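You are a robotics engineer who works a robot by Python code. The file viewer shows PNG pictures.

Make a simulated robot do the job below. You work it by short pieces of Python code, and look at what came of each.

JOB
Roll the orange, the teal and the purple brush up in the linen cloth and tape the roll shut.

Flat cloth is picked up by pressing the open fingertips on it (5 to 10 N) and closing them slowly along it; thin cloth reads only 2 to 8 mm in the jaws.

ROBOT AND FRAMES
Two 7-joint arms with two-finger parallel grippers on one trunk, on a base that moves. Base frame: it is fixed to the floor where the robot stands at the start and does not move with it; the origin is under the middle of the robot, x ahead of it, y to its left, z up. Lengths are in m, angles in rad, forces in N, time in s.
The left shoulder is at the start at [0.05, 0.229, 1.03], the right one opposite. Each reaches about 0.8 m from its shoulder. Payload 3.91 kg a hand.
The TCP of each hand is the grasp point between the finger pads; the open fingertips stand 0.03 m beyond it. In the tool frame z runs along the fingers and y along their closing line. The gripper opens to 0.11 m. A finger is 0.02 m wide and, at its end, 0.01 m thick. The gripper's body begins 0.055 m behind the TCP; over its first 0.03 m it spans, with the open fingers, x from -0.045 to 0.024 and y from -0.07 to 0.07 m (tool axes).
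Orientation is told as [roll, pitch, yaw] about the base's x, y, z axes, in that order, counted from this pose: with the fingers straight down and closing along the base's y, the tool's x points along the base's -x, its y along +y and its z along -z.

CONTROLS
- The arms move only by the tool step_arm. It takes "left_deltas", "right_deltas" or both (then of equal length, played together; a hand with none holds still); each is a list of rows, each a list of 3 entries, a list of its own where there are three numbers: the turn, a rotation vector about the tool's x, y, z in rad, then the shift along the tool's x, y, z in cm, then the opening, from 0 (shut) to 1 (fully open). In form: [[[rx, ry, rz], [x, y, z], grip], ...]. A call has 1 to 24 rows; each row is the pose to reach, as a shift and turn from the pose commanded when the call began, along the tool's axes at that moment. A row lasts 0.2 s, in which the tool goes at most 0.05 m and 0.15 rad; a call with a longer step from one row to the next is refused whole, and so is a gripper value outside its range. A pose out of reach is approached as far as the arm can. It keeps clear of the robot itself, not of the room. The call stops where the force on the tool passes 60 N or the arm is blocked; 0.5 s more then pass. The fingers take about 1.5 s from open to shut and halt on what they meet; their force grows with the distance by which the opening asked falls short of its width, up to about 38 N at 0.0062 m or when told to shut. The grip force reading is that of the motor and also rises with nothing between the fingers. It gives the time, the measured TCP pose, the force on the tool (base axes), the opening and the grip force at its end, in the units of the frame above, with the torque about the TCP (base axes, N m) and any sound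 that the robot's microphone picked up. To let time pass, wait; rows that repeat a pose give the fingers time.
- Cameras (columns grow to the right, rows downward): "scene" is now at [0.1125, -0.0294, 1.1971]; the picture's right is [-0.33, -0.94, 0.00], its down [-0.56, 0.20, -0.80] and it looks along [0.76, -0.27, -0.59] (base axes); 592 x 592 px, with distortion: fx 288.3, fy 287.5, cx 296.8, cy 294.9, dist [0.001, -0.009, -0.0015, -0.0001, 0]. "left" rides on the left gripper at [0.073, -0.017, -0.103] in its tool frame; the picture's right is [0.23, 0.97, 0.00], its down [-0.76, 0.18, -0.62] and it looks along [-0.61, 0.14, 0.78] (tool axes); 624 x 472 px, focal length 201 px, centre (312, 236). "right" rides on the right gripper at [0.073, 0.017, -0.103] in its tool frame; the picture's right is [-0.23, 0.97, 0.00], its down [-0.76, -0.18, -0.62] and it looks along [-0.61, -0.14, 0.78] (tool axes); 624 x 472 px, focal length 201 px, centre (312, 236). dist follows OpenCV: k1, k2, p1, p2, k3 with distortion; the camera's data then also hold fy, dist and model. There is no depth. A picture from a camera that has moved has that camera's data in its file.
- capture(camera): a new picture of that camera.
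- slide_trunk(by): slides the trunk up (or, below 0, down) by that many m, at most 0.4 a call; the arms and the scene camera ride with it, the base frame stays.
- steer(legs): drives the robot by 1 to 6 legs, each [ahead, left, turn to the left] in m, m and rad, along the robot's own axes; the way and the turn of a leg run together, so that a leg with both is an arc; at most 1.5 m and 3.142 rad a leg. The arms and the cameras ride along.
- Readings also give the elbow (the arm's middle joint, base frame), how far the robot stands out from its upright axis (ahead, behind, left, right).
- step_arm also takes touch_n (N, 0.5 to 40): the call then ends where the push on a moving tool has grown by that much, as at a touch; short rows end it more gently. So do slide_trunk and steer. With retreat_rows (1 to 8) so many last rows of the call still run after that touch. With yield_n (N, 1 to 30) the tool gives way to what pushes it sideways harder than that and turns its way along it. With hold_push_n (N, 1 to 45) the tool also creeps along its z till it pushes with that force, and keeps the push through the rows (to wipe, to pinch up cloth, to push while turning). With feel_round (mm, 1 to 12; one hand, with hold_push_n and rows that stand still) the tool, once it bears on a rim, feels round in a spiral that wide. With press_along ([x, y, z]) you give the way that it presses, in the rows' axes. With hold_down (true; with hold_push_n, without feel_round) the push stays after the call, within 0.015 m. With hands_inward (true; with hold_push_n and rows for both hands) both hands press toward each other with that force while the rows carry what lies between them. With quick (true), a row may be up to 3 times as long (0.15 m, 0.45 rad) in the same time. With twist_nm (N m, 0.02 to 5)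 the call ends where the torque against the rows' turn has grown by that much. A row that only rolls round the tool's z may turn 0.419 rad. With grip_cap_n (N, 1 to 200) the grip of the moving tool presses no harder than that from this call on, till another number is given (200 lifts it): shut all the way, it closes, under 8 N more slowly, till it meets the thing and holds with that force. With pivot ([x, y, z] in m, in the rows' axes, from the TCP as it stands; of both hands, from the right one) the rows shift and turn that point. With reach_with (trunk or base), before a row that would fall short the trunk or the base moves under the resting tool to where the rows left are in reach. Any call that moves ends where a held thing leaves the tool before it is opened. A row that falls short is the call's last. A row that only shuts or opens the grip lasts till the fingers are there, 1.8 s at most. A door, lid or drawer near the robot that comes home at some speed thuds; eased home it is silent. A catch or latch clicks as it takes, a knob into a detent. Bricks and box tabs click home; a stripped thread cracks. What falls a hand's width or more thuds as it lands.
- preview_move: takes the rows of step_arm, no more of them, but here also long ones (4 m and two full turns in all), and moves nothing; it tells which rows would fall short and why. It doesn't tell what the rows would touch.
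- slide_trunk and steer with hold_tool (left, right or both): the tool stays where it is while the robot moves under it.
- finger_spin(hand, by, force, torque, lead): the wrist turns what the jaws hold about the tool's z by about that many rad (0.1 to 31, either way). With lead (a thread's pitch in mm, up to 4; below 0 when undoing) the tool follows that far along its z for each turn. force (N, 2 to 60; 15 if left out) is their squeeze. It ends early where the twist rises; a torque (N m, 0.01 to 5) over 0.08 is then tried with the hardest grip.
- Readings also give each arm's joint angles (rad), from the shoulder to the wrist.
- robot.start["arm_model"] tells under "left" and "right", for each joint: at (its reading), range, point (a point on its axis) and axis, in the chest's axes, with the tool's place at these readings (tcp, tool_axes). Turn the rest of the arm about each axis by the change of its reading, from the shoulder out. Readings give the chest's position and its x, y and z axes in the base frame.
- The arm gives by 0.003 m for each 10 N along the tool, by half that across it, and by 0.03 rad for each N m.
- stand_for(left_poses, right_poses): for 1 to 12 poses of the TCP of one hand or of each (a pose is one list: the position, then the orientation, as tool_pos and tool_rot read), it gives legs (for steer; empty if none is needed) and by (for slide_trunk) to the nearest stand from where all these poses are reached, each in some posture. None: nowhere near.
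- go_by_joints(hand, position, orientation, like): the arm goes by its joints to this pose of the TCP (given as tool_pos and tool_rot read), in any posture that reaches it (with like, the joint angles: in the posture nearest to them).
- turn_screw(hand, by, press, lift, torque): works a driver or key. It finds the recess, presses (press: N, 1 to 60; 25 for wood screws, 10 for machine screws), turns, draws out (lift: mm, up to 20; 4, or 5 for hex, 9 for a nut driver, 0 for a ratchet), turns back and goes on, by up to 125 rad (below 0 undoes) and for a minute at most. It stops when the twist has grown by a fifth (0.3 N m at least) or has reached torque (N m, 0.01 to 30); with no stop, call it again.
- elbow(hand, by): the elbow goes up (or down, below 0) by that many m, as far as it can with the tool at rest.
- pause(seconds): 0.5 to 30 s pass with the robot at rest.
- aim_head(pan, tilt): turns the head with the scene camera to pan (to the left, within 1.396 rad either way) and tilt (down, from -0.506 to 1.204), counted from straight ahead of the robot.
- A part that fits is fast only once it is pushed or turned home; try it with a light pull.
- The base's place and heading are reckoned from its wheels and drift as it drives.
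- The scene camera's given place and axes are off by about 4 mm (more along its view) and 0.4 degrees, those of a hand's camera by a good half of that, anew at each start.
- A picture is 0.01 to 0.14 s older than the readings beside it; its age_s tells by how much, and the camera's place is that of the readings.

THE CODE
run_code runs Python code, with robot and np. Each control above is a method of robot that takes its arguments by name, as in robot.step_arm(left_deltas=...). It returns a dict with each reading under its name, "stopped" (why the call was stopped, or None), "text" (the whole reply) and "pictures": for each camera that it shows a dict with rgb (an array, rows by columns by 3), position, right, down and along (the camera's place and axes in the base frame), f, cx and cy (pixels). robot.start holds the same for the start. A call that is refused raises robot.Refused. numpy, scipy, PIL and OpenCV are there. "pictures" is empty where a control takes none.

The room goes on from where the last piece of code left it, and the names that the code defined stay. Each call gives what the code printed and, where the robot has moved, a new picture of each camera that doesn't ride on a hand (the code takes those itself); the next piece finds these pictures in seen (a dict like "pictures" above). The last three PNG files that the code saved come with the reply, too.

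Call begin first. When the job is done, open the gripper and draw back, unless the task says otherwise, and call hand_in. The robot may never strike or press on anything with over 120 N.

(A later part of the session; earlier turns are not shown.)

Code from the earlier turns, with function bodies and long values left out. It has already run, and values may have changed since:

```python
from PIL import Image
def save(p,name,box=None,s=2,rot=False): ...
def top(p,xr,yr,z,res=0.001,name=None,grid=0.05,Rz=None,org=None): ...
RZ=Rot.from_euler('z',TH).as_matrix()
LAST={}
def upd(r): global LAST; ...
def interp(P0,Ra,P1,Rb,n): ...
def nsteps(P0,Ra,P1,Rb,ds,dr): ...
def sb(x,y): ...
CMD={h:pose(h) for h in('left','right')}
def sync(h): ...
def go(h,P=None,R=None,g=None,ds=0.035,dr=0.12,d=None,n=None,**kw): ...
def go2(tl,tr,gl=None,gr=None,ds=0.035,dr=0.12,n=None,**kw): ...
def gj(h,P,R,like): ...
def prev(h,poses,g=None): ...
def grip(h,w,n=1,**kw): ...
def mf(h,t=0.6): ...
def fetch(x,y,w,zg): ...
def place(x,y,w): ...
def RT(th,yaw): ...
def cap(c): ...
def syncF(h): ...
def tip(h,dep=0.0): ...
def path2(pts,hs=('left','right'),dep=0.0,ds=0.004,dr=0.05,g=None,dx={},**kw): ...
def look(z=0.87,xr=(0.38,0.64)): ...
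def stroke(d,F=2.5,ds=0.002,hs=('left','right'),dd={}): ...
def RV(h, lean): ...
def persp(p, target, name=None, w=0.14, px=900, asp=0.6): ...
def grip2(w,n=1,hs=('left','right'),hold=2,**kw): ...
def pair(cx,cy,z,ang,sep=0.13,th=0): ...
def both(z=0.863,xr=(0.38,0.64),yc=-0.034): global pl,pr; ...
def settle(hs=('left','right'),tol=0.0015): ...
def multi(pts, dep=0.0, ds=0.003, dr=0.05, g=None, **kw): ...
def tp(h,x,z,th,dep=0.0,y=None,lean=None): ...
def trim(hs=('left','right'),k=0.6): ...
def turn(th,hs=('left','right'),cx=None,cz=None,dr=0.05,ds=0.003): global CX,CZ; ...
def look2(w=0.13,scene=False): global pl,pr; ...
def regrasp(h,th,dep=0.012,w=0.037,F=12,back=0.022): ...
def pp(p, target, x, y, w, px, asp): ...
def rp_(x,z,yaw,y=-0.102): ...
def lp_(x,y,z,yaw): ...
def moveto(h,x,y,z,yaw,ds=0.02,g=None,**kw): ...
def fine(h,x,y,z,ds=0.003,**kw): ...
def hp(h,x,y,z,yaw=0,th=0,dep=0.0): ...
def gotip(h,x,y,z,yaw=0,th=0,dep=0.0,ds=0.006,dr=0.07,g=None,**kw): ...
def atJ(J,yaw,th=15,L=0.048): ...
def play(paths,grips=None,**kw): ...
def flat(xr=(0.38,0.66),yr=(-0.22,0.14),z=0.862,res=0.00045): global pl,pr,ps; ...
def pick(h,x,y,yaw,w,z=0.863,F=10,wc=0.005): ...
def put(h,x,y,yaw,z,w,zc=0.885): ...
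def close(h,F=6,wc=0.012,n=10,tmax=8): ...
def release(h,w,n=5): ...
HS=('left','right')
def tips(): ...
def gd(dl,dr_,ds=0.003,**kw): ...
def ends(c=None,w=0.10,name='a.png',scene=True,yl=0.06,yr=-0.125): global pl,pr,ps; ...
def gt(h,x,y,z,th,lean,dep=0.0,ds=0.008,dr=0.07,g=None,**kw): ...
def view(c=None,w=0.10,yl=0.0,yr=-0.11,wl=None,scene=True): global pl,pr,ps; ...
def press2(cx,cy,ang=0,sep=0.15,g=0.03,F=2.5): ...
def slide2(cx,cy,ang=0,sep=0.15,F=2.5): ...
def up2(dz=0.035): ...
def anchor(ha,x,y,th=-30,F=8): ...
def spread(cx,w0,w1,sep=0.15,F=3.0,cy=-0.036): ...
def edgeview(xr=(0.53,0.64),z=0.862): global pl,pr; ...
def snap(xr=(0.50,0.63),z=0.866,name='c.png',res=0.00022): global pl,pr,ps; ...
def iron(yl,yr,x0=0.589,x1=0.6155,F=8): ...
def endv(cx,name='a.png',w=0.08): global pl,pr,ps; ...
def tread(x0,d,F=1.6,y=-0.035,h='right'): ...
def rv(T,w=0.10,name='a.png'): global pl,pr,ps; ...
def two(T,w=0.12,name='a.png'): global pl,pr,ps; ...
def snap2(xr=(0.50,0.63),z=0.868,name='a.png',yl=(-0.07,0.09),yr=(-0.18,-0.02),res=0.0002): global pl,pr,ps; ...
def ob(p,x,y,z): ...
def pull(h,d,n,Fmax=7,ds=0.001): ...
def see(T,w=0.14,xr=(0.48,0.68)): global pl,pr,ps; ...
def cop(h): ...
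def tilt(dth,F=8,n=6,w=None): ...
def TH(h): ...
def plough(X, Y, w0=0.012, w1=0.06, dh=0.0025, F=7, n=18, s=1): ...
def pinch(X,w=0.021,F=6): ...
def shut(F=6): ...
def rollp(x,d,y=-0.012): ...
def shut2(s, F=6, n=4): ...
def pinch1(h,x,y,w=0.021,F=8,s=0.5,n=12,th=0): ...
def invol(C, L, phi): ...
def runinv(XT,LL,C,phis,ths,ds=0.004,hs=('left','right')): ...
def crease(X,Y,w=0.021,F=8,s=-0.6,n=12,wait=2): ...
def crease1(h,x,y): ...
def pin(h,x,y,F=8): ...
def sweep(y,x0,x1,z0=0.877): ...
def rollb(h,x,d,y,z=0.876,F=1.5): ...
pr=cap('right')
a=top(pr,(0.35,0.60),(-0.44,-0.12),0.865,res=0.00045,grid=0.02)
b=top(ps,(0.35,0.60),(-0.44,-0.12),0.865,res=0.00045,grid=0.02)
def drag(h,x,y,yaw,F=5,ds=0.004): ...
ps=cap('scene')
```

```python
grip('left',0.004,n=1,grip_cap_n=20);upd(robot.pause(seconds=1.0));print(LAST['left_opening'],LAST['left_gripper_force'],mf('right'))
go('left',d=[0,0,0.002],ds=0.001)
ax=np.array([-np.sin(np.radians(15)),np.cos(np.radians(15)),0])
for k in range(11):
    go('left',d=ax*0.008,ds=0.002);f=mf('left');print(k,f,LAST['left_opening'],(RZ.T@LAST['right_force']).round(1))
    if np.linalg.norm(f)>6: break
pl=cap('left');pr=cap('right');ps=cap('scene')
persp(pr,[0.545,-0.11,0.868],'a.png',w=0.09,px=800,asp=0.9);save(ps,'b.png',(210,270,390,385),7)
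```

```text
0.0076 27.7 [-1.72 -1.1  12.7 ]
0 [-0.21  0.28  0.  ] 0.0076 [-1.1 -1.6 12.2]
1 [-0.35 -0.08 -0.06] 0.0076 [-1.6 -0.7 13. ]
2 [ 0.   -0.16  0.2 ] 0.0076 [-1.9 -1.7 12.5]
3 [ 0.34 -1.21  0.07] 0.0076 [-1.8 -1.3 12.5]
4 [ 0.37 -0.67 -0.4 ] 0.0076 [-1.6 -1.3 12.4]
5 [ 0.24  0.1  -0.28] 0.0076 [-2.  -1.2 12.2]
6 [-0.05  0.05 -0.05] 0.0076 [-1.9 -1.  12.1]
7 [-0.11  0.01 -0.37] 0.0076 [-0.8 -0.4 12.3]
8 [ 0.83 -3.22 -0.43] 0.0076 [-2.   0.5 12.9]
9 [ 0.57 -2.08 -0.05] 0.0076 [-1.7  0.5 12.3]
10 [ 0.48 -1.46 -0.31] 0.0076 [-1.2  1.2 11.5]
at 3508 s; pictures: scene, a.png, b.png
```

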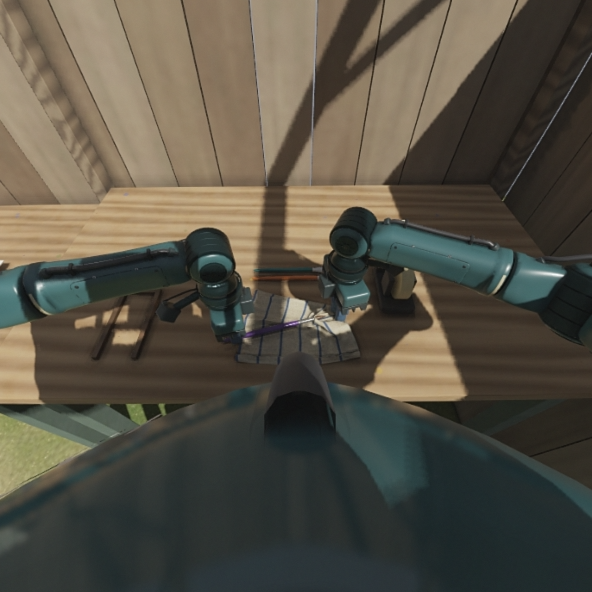

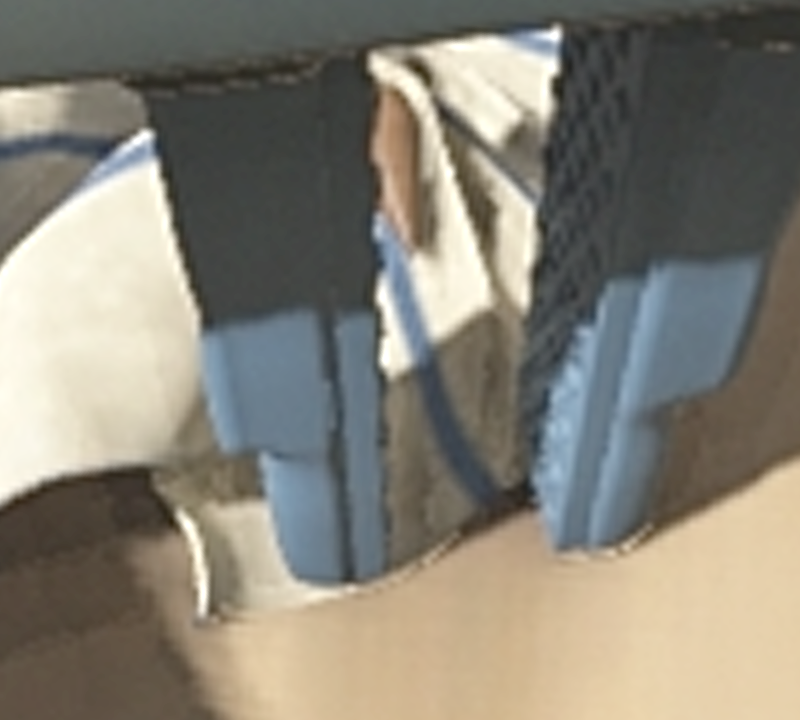

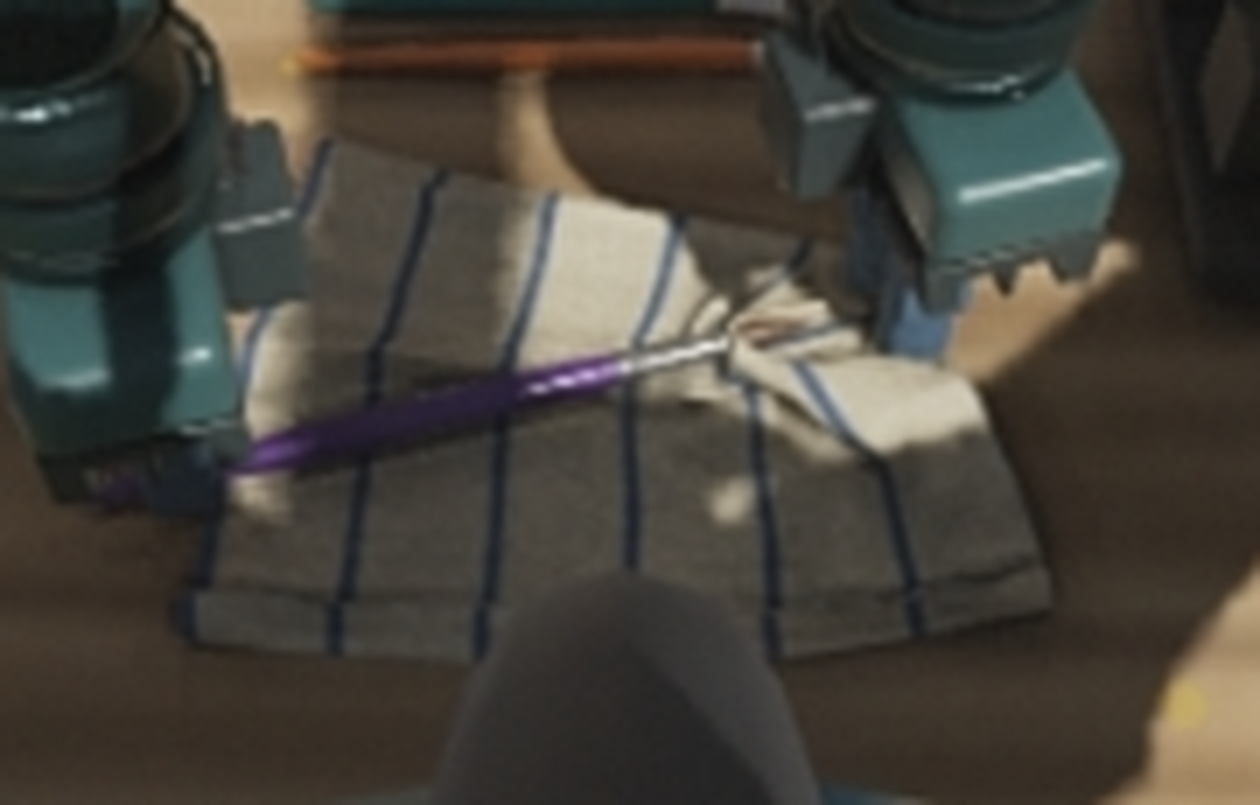

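```python
go('left',d=-ax*0.006,ds=0.002)
go('right',d=[0,0,0.03],ds=0.006);sync('right');grip('right',0.06,n=1);settle()
pr=cap('right');ps=cap('scene')
a=top(pr,(0.48,0.59),(-0.16,-0.03),0.866,res=0.00019,grid=0.01);b=top(ps,(0.48,0.59),(-0.16,-0.03),0.866,res=0.00019,grid=0.01)
Image.fromarray(np.hstack([a,b])).save('a.png');print(tips())
```

```text
{'left': array([0.4955, 0.0749, 0.8704]), 'right': array([ 0.5506, -0.1256,  0.8872])}
at 3512 s; pictures: scene, a.png
```

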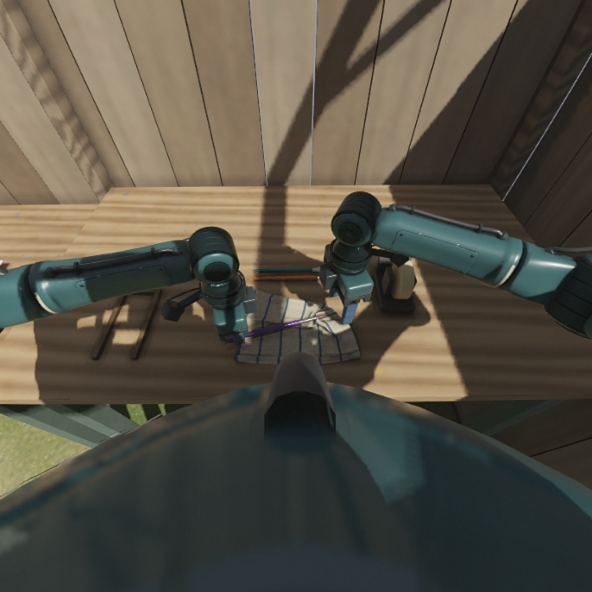

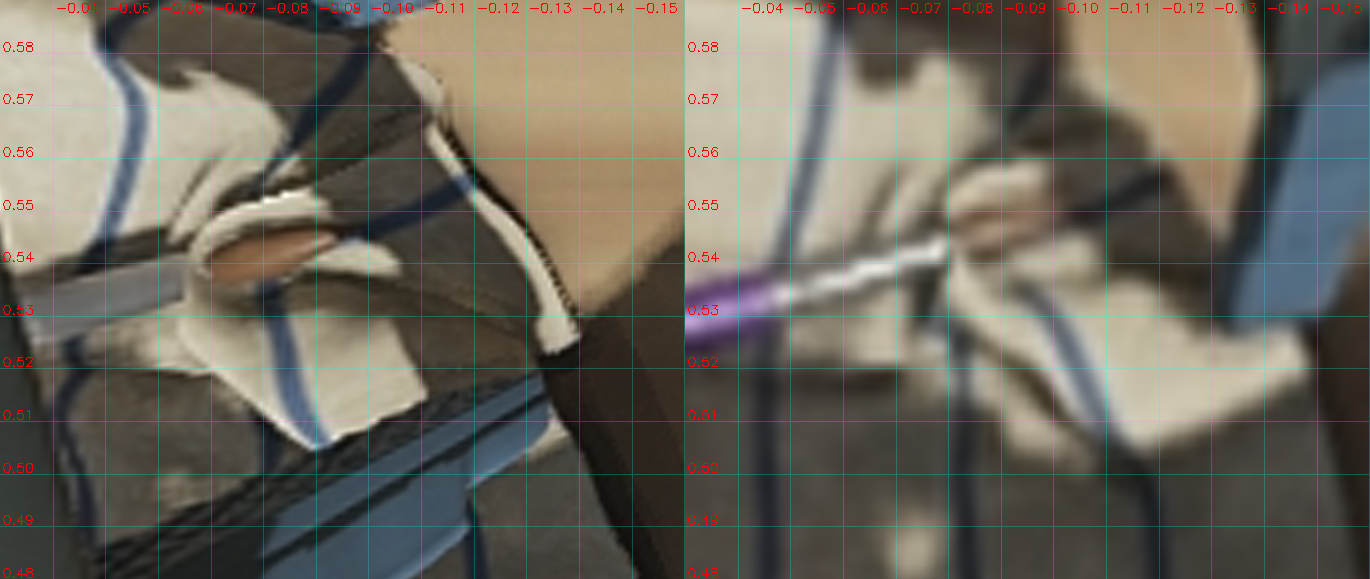

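```python
go('right',d=[0,0,0.01],ds=0.006)
gt('right',0.505,-0.088,0.895,0,0,g=0.0,ds=0.008,grip_cap_n=20);settle(['right']);fine('right',0.505,-0.088,0.868,ds=0.004)
play({'right':[CMD['right']]*12},hold_push_n=14);syncF('right');print(tip('right'),mf('right'))
for k in range(7):
    go('left',d=[0.006,0.001,0.001],ds=0.002);f=mf('left');print(k,f,LAST['left_opening'])
    if np.linalg.norm(f)>2.5: break
ps=cap('scene');pr=cap('right');save(ps,'b.png',(210,260,390,375),7);persp(pr,[0.555,-0.075,0.87],'a.png',w=0.10,px=800,asp=0.9)
```

```text
[ 0.5059 -0.0867  0.8621] [-2.32 -2.63 13.27]
0 [-0.32  0.19  0.08] 0.0076
1 [-0.2  -0.06 -0.23] 0.0076
2 [ 0.32 -0.17 -0.25] 0.0076
3 [ 0.43  0.06 -0.15] 0.0076
4 [-0.22  0.1  -0.16] 0.0076
5 [-0.31 -0.42 -0.29] 0.0076
6 [ 0.06  0.3  -0.08] 0.0076
at 3534 s; pictures: scene, b.png, a.png
```

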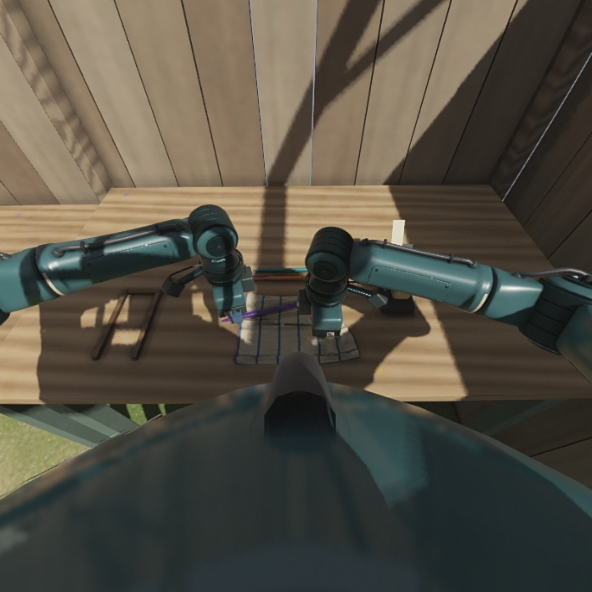

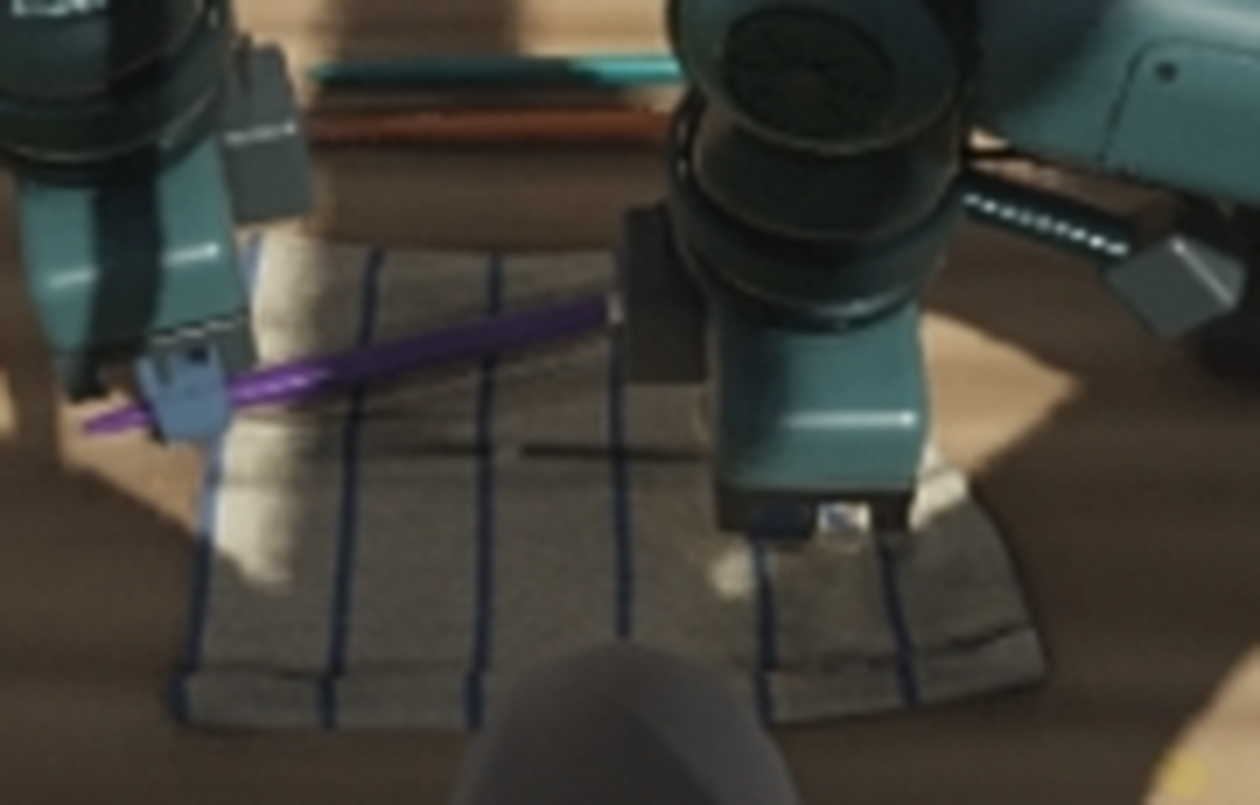

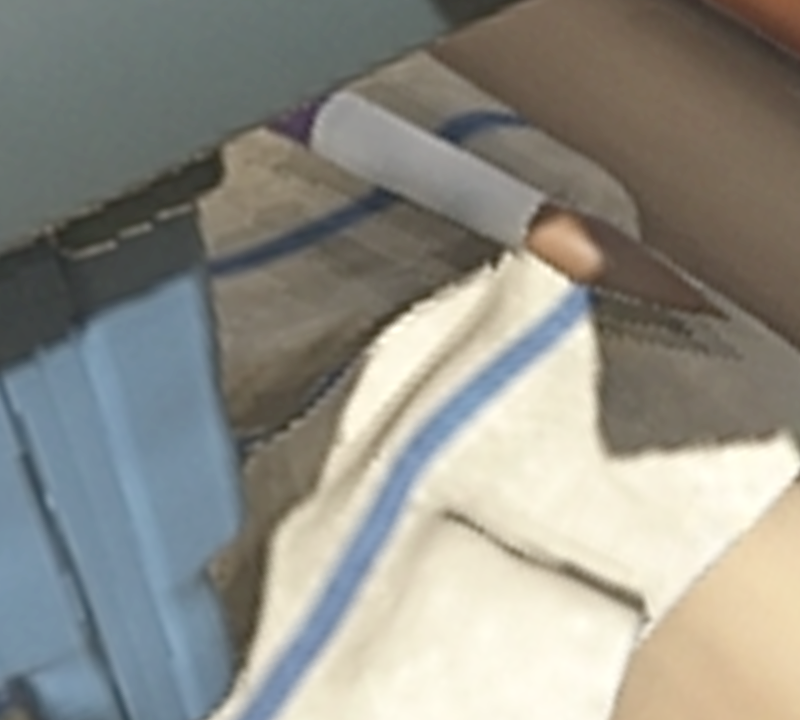

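```python
go('left',d=[0,0.015,0.035],ds=0.003);settle(['left']);print(mf('left'),tip('left'))
go('right',d=[0,0,0.04],ds=0.008);sync('right');gt('right',0.52,-0.15,0.94,0,20,g=0.10,ds=0.015);settle()
ps=cap('scene');pr=cap('right');save(ps,'b.png',(200,250,390,375),7);persp(pr,[0.555,-0.06,0.885],'a.png',w=0.16,px=900,asp=0.8)
```

```text
[ 0.17 -0.12 -0.06] [0.5364 0.0981 0.9123]
at 3542 s; pictures: scene, b.png, a.png
```

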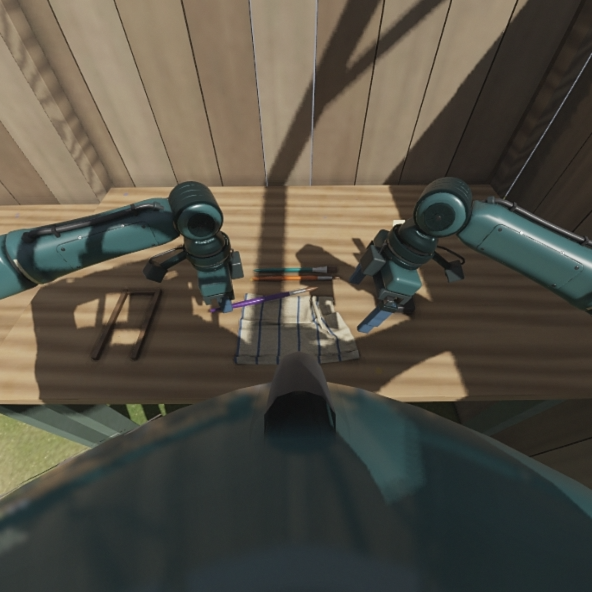

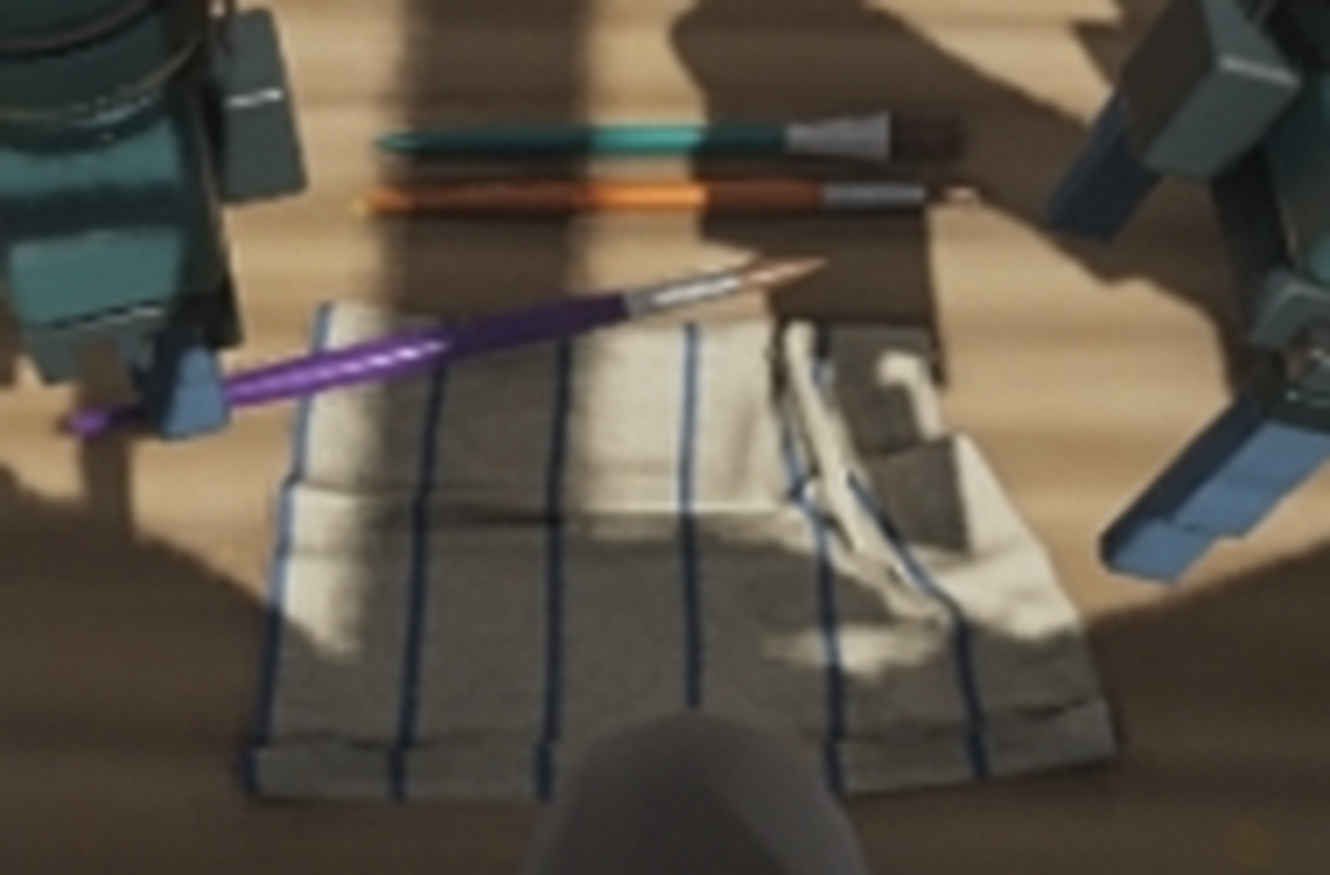

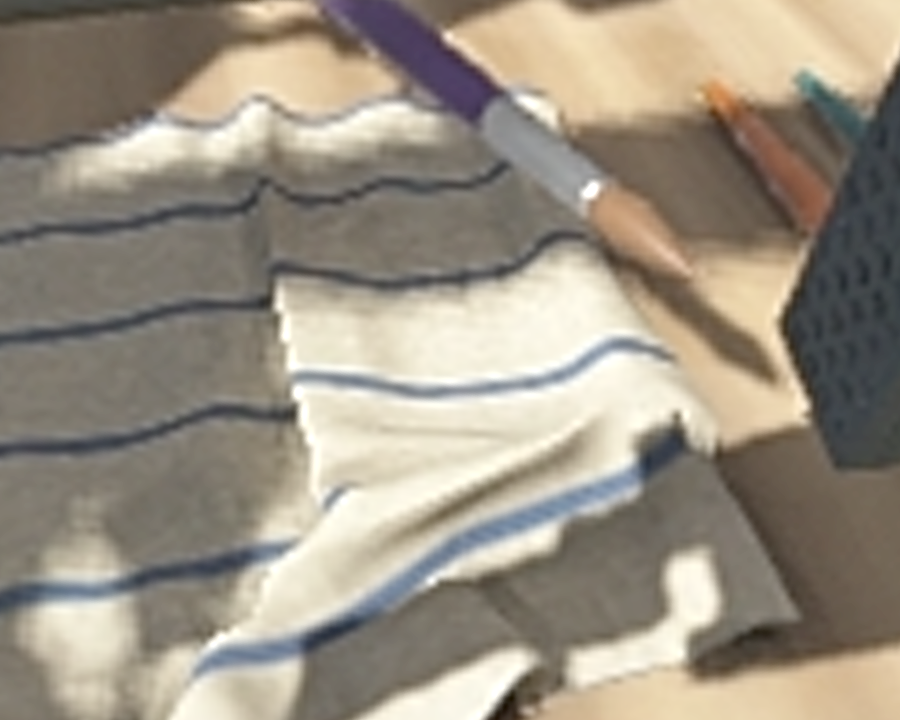

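```python
moveto('left',0.60,0.17,0.925,5,ds=0.012)
moveto('left',0.655,0.29,0.925,0,ds=0.012)
put('left',0.655,0.29,0,0.8648,0.02,zc=0.895)
go('left',d=[0,0,0.03],ds=0.01)
gt('left',0.60,0.12,0.945,0,0,g=0.105,ds=0.02)
go2(tp('left',0.52,0.945,0,y=0.06),tp('right',0.52,0.945,0,y=-0.125),gl=0.97,gr=0.97,ds=0.015);settle()
flat(xr=(0.40,0.64),yr=(-0.18,0.11),res=0.0004)
```

```text
STOP: stopped in row 5 (left hand): the force on the tool changed by as much as was asked; the c
put [0.6559 0.2886 0.8662]
at 3562 s; pictures: scene, a.png, b.png
```

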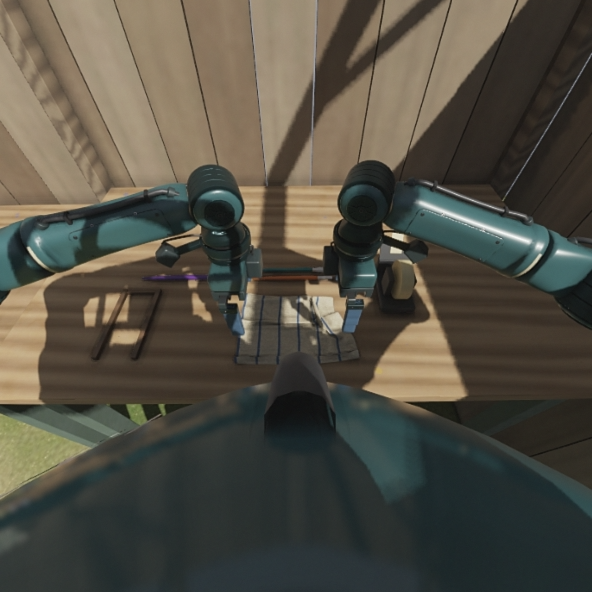

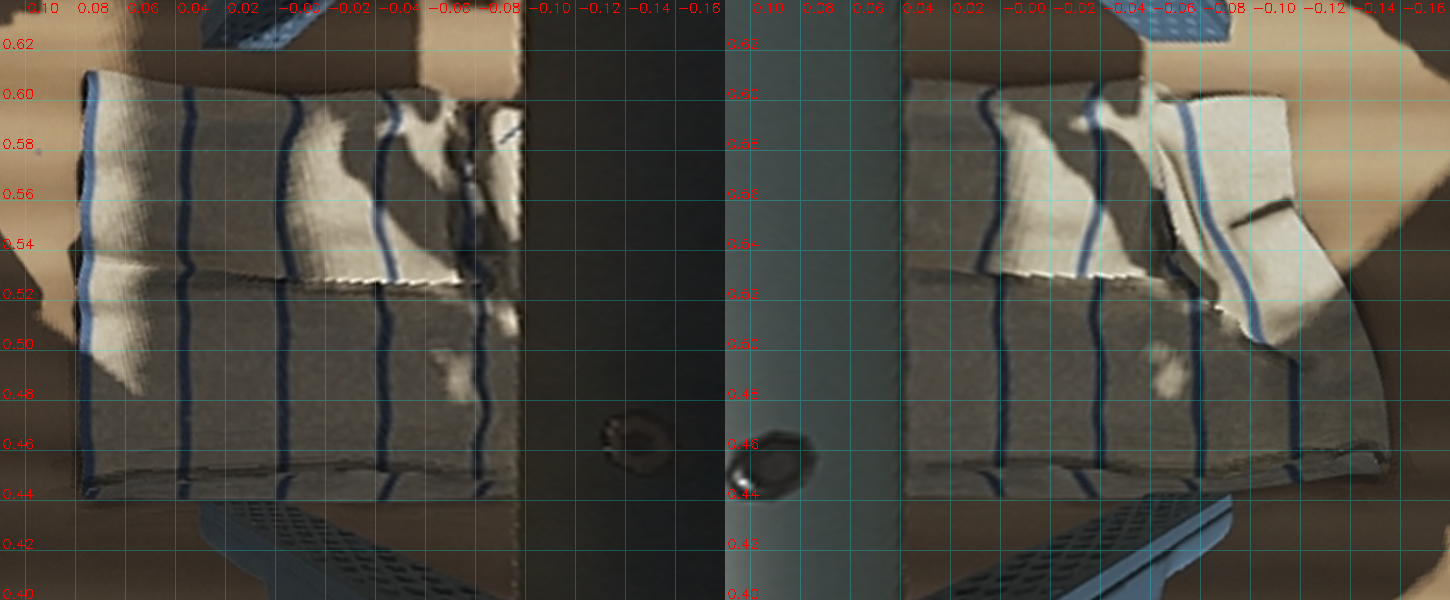

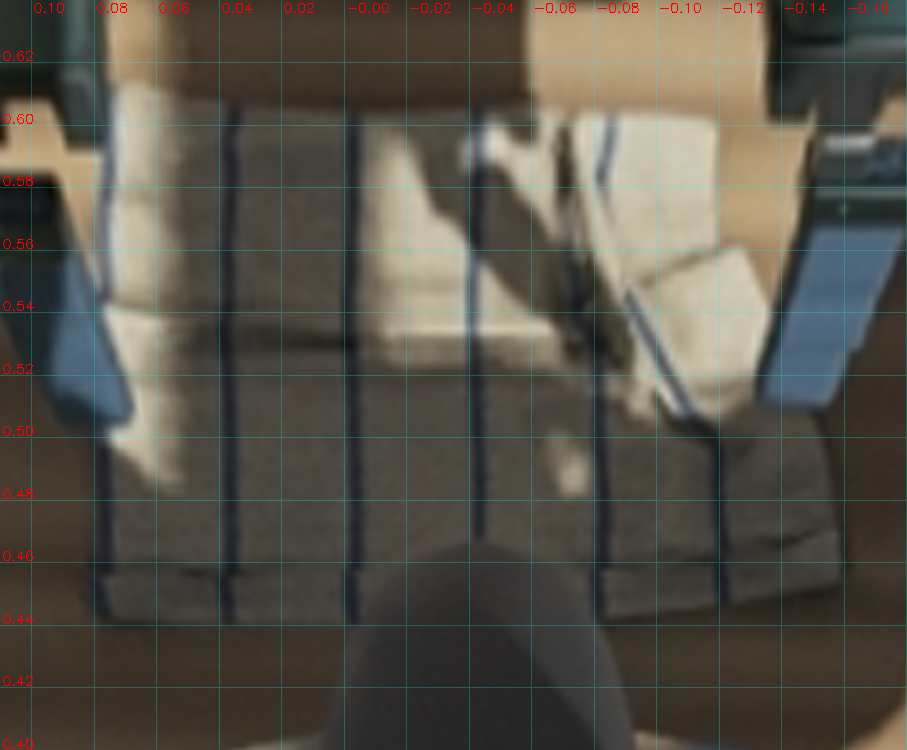

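```python
pin('left',0.575,0.05,F=10)
gt('right',0.583,-0.100,0.89,0,0,g=0.0,ds=0.012,grip_cap_n=20);settle(['right']);fine('right',0.583,-0.100,0.868,ds=0.004)
play({'right':[CMD['right']]*10},hold_push_n=3);syncF('right');print(tip('right'))
drag('right',0.590,-0.148,0,F=3,ds=0.003);print(tip('right'),mf('right'))
up2(0.03)
press2(0.535,-0.038,g=0.06,sep=0.19,F=7);grip2(0.078,n=4,hold=4,hold_push_n=7)
for h in HS: syncF(h)
up2(0.03)
go2(tp('left',0.53,0.945,0,y=0.06),tp('right',0.53,0.945,0,y=-0.13),gl=0.97,gr=0.97,ds=0.015);settle()
flat(xr=(0.40,0.65),yr=(-0.18,0.11),res=0.0004)
```

```text
[ 0.585  -0.0994  0.8615]
[ 0.5902 -0.1469  0.8611] [-0.4   1.68  2.71]
at 3595 s; pictures: scene, a.png, b.png
```

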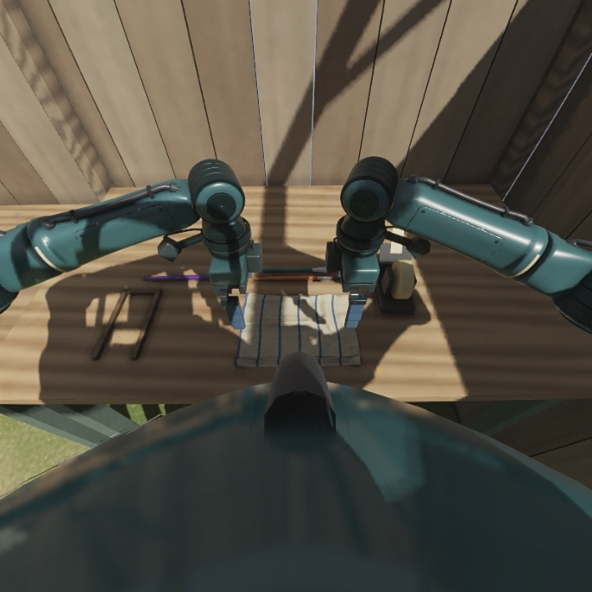

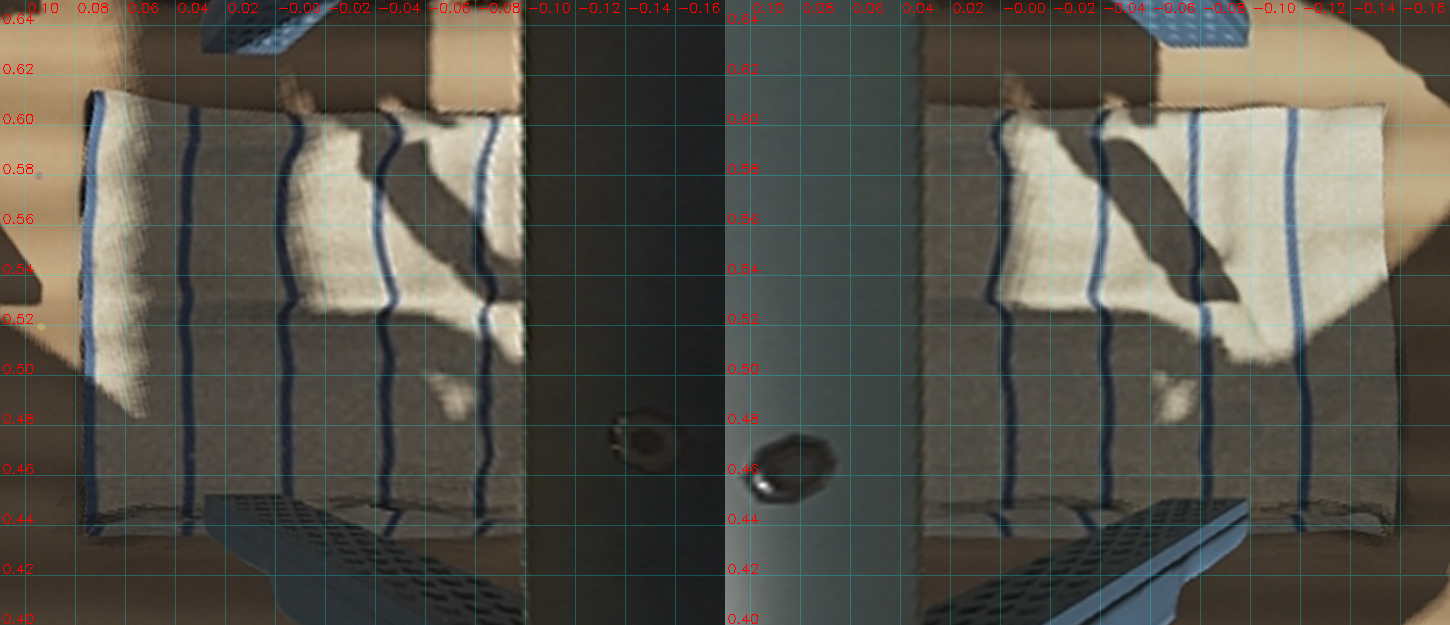

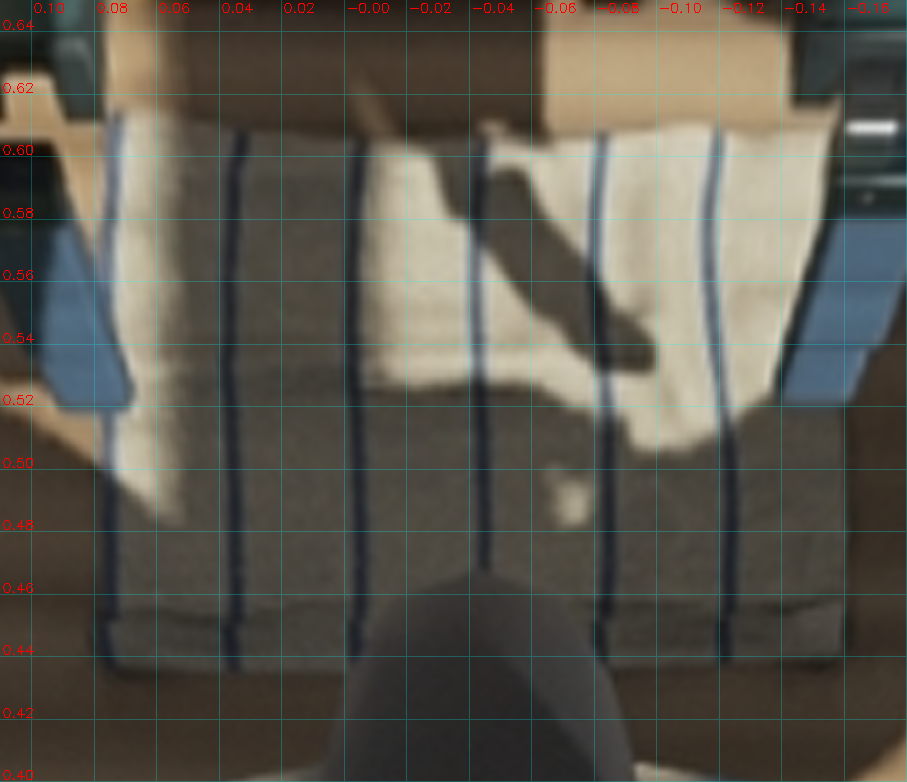

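```python
import inspect
flat(xr=(0.38,0.74),yr=(-0.22,0.14),res=0.0005)
```

```text
at 3595 s; pictures: a.png, b.png
```

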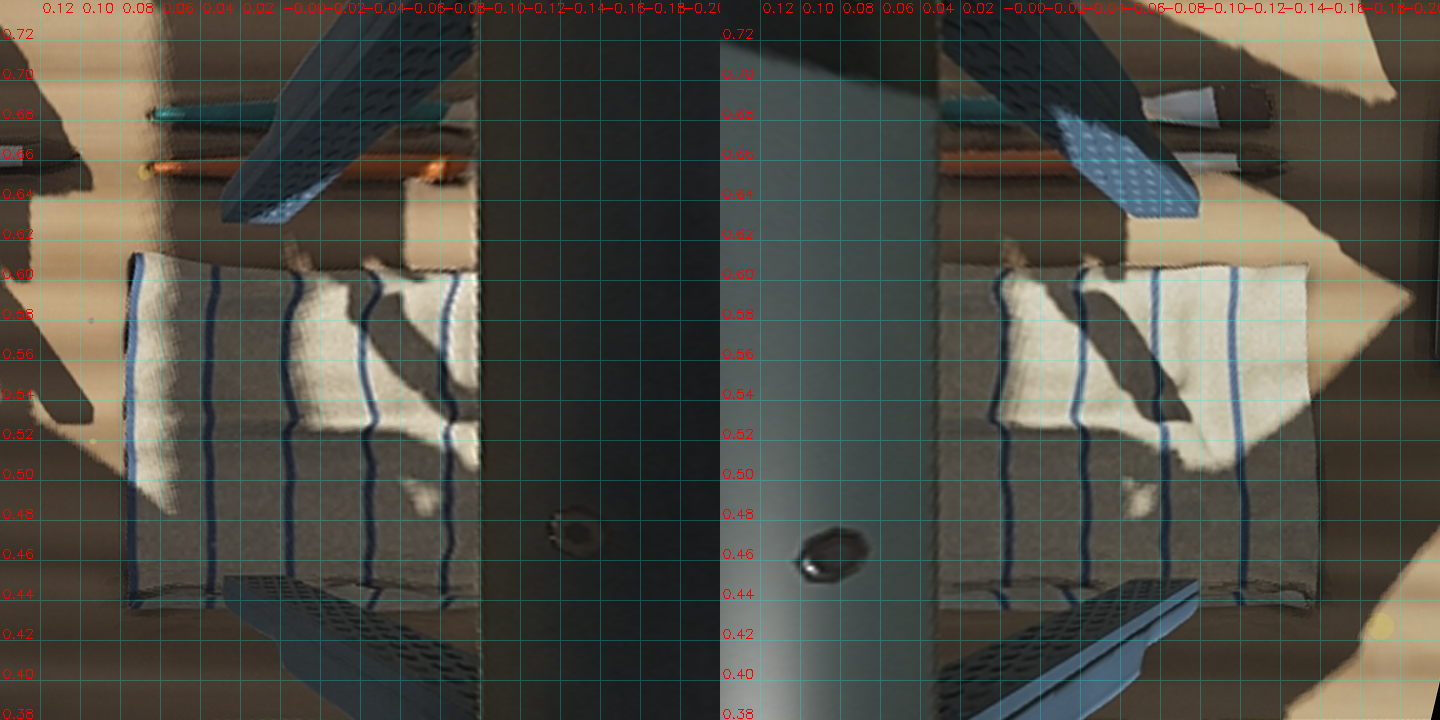

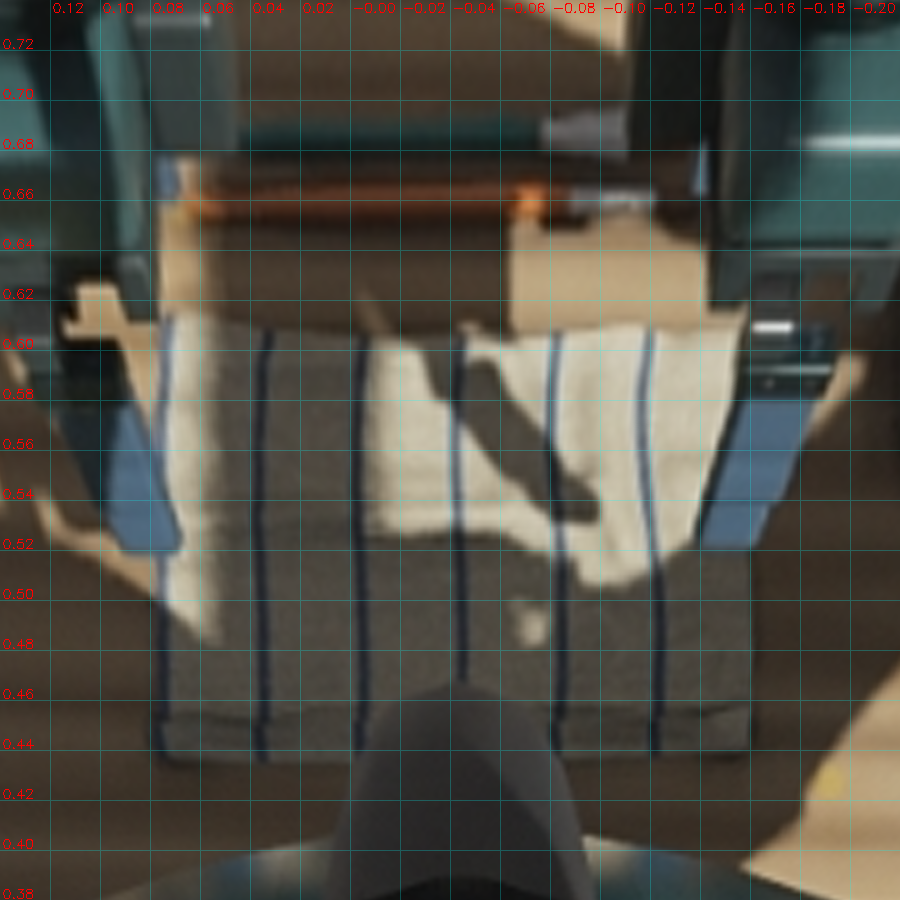

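```python
press2(0.487,-0.041,sep=0.15,g=0.012,F=2.5)
print(tips())
slide2(0.467,-0.041,sep=0.15,F=2.5)
up2(0.04)
gt('left',0.52,0.06,0.945,0,0,g=0.105,ds=0.015);gt('right',0.52,-0.13,0.945,0,0,g=0.105,ds=0.015);settle()
flat(xr=(0.38,0.74),yr=(-0.22,0.14),res=0.0005)
```

```text
{'left': array([0.4872, 0.033 , 0.8597]), 'right': array([ 0.4875, -0.1173,  0.8611])}
at 3608 s; pictures: scene, a.png, b.png
```

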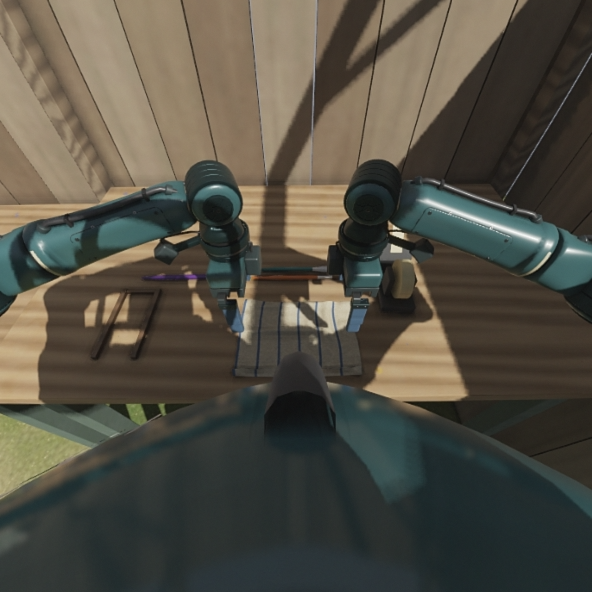

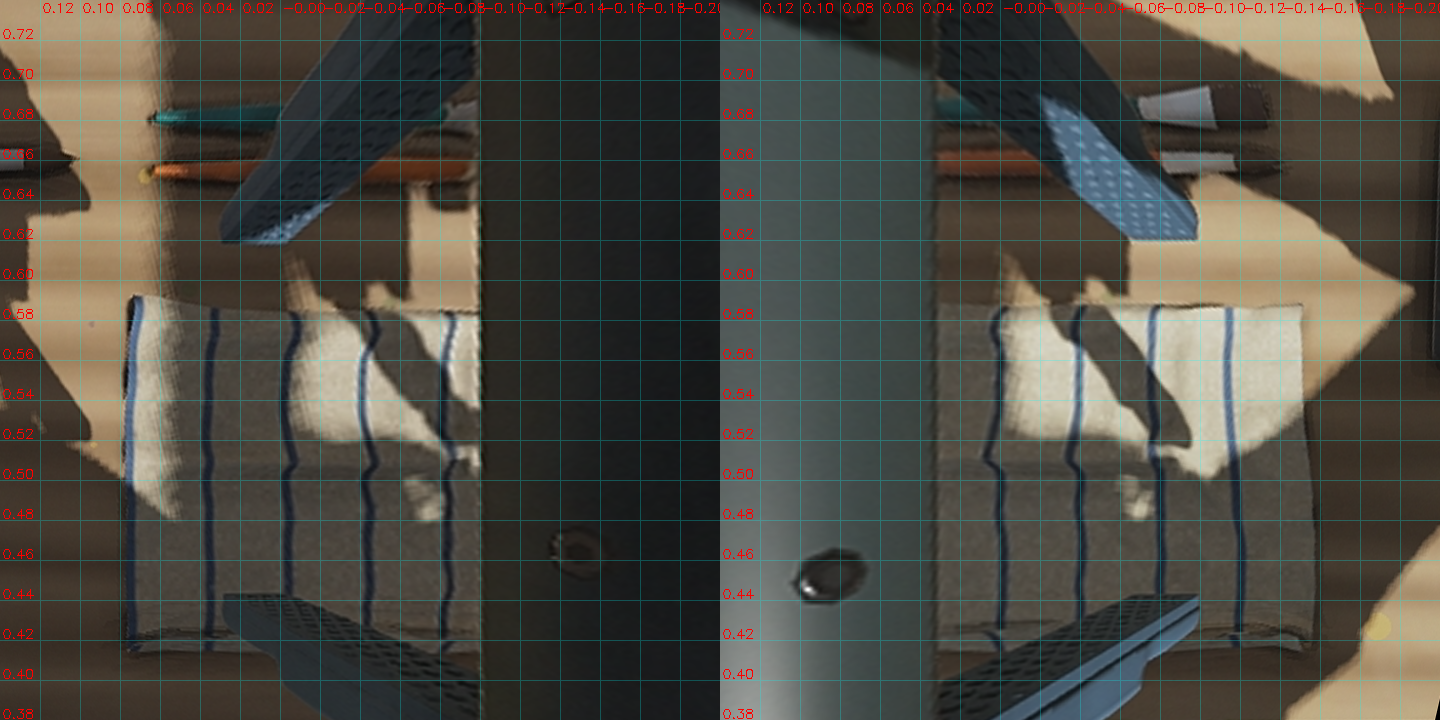

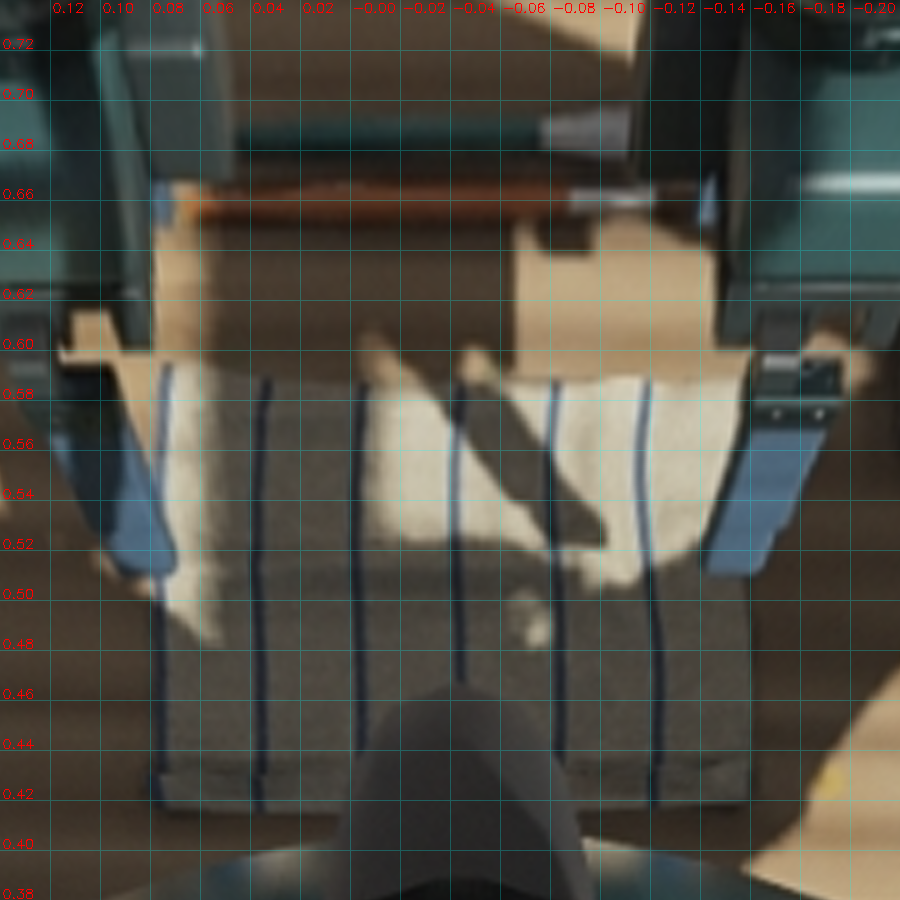

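```python
gt('right',0.50,-0.16,0.96,0,0,g=0.105,ds=0.015)
gt('left',0.52,0.05,0.94,0,45,g=0.105,ds=0.015)
gt('left',0.54,0.035,0.925,0,70,g=0.105,ds=0.012);settle(['left'])
pl=cap('left');print(pl['position'])
a=persp(pl,[0.57,0.06,0.865],w=0.09,px=1000,asp=0.5)
b=persp(pl,[0.51,0.06,0.865],w=0.22,px=1000,asp=0.45)
Image.fromarray(np.vstack([a,b])).save('a.png')
```

```text
[0.51981226 0.18494311 0.90178906]
at 3614 s; pictures: scene, a.png
```

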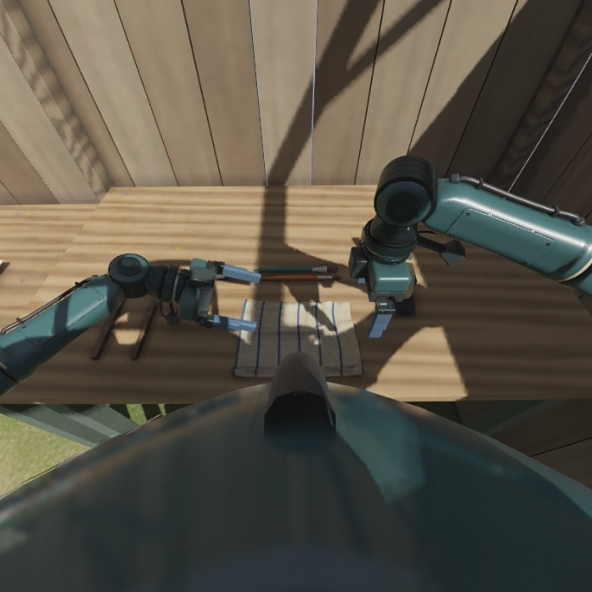

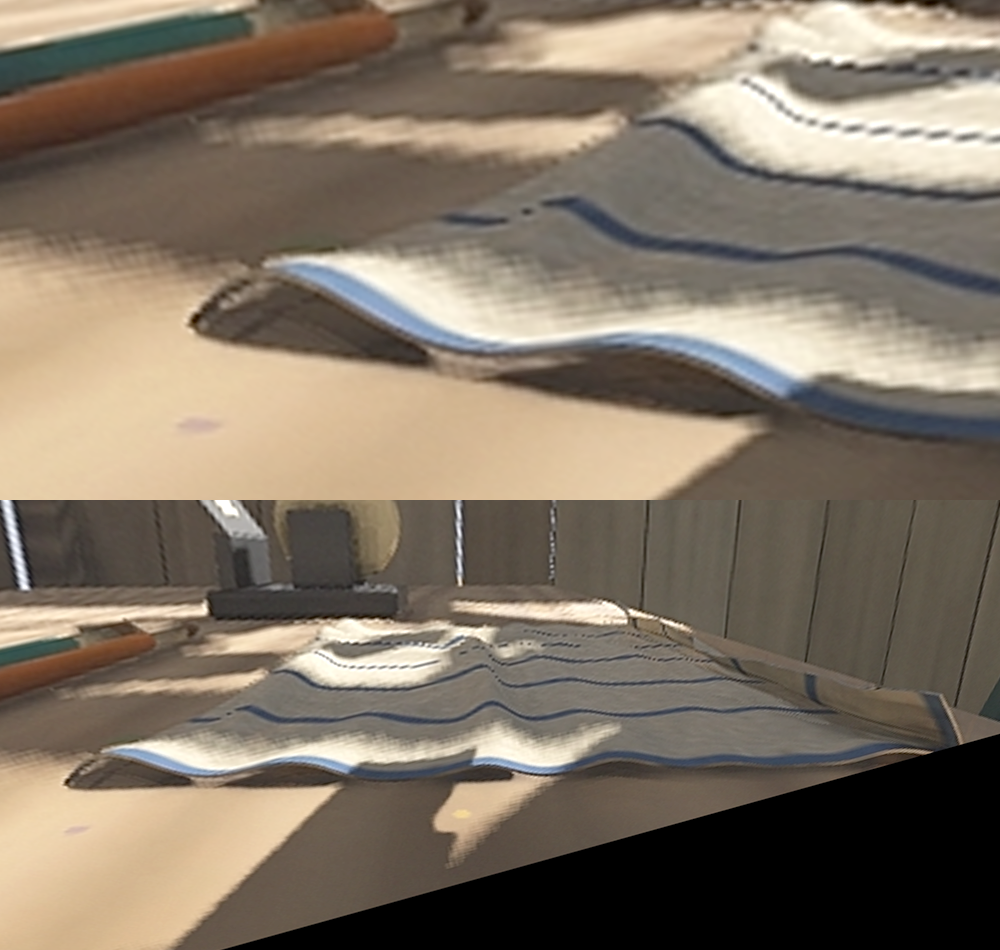

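```python
gt('left',0.52,0.06,0.945,0,40,g=0.105,ds=0.015)
gt('left',0.56,0.16,0.96,0,0,g=0.105,ds=0.02)
gt('right',0.60,-0.10,0.95,0,0,g=0.105,ds=0.02)
gt('right',0.665,-0.085,0.92,0,0,g=0.07,ds=0.02);settle()
pr=cap('right');pl=cap('left')
top(pr,(0.62,0.72),(-0.17,0.09),0.8655,res=0.0002,grid=0.01,name='a.png')
top(pl,(0.60,0.72),(0.03,0.35),0.8665,res=0.00025,grid=0.02,name='b.png')
print(tips())
```

```text
{'left': array([0.5594, 0.1618, 0.9614]), 'right': array([ 0.6649, -0.0844,  0.9195])}
at 3622 s; pictures: scene, a.png, b.png
```

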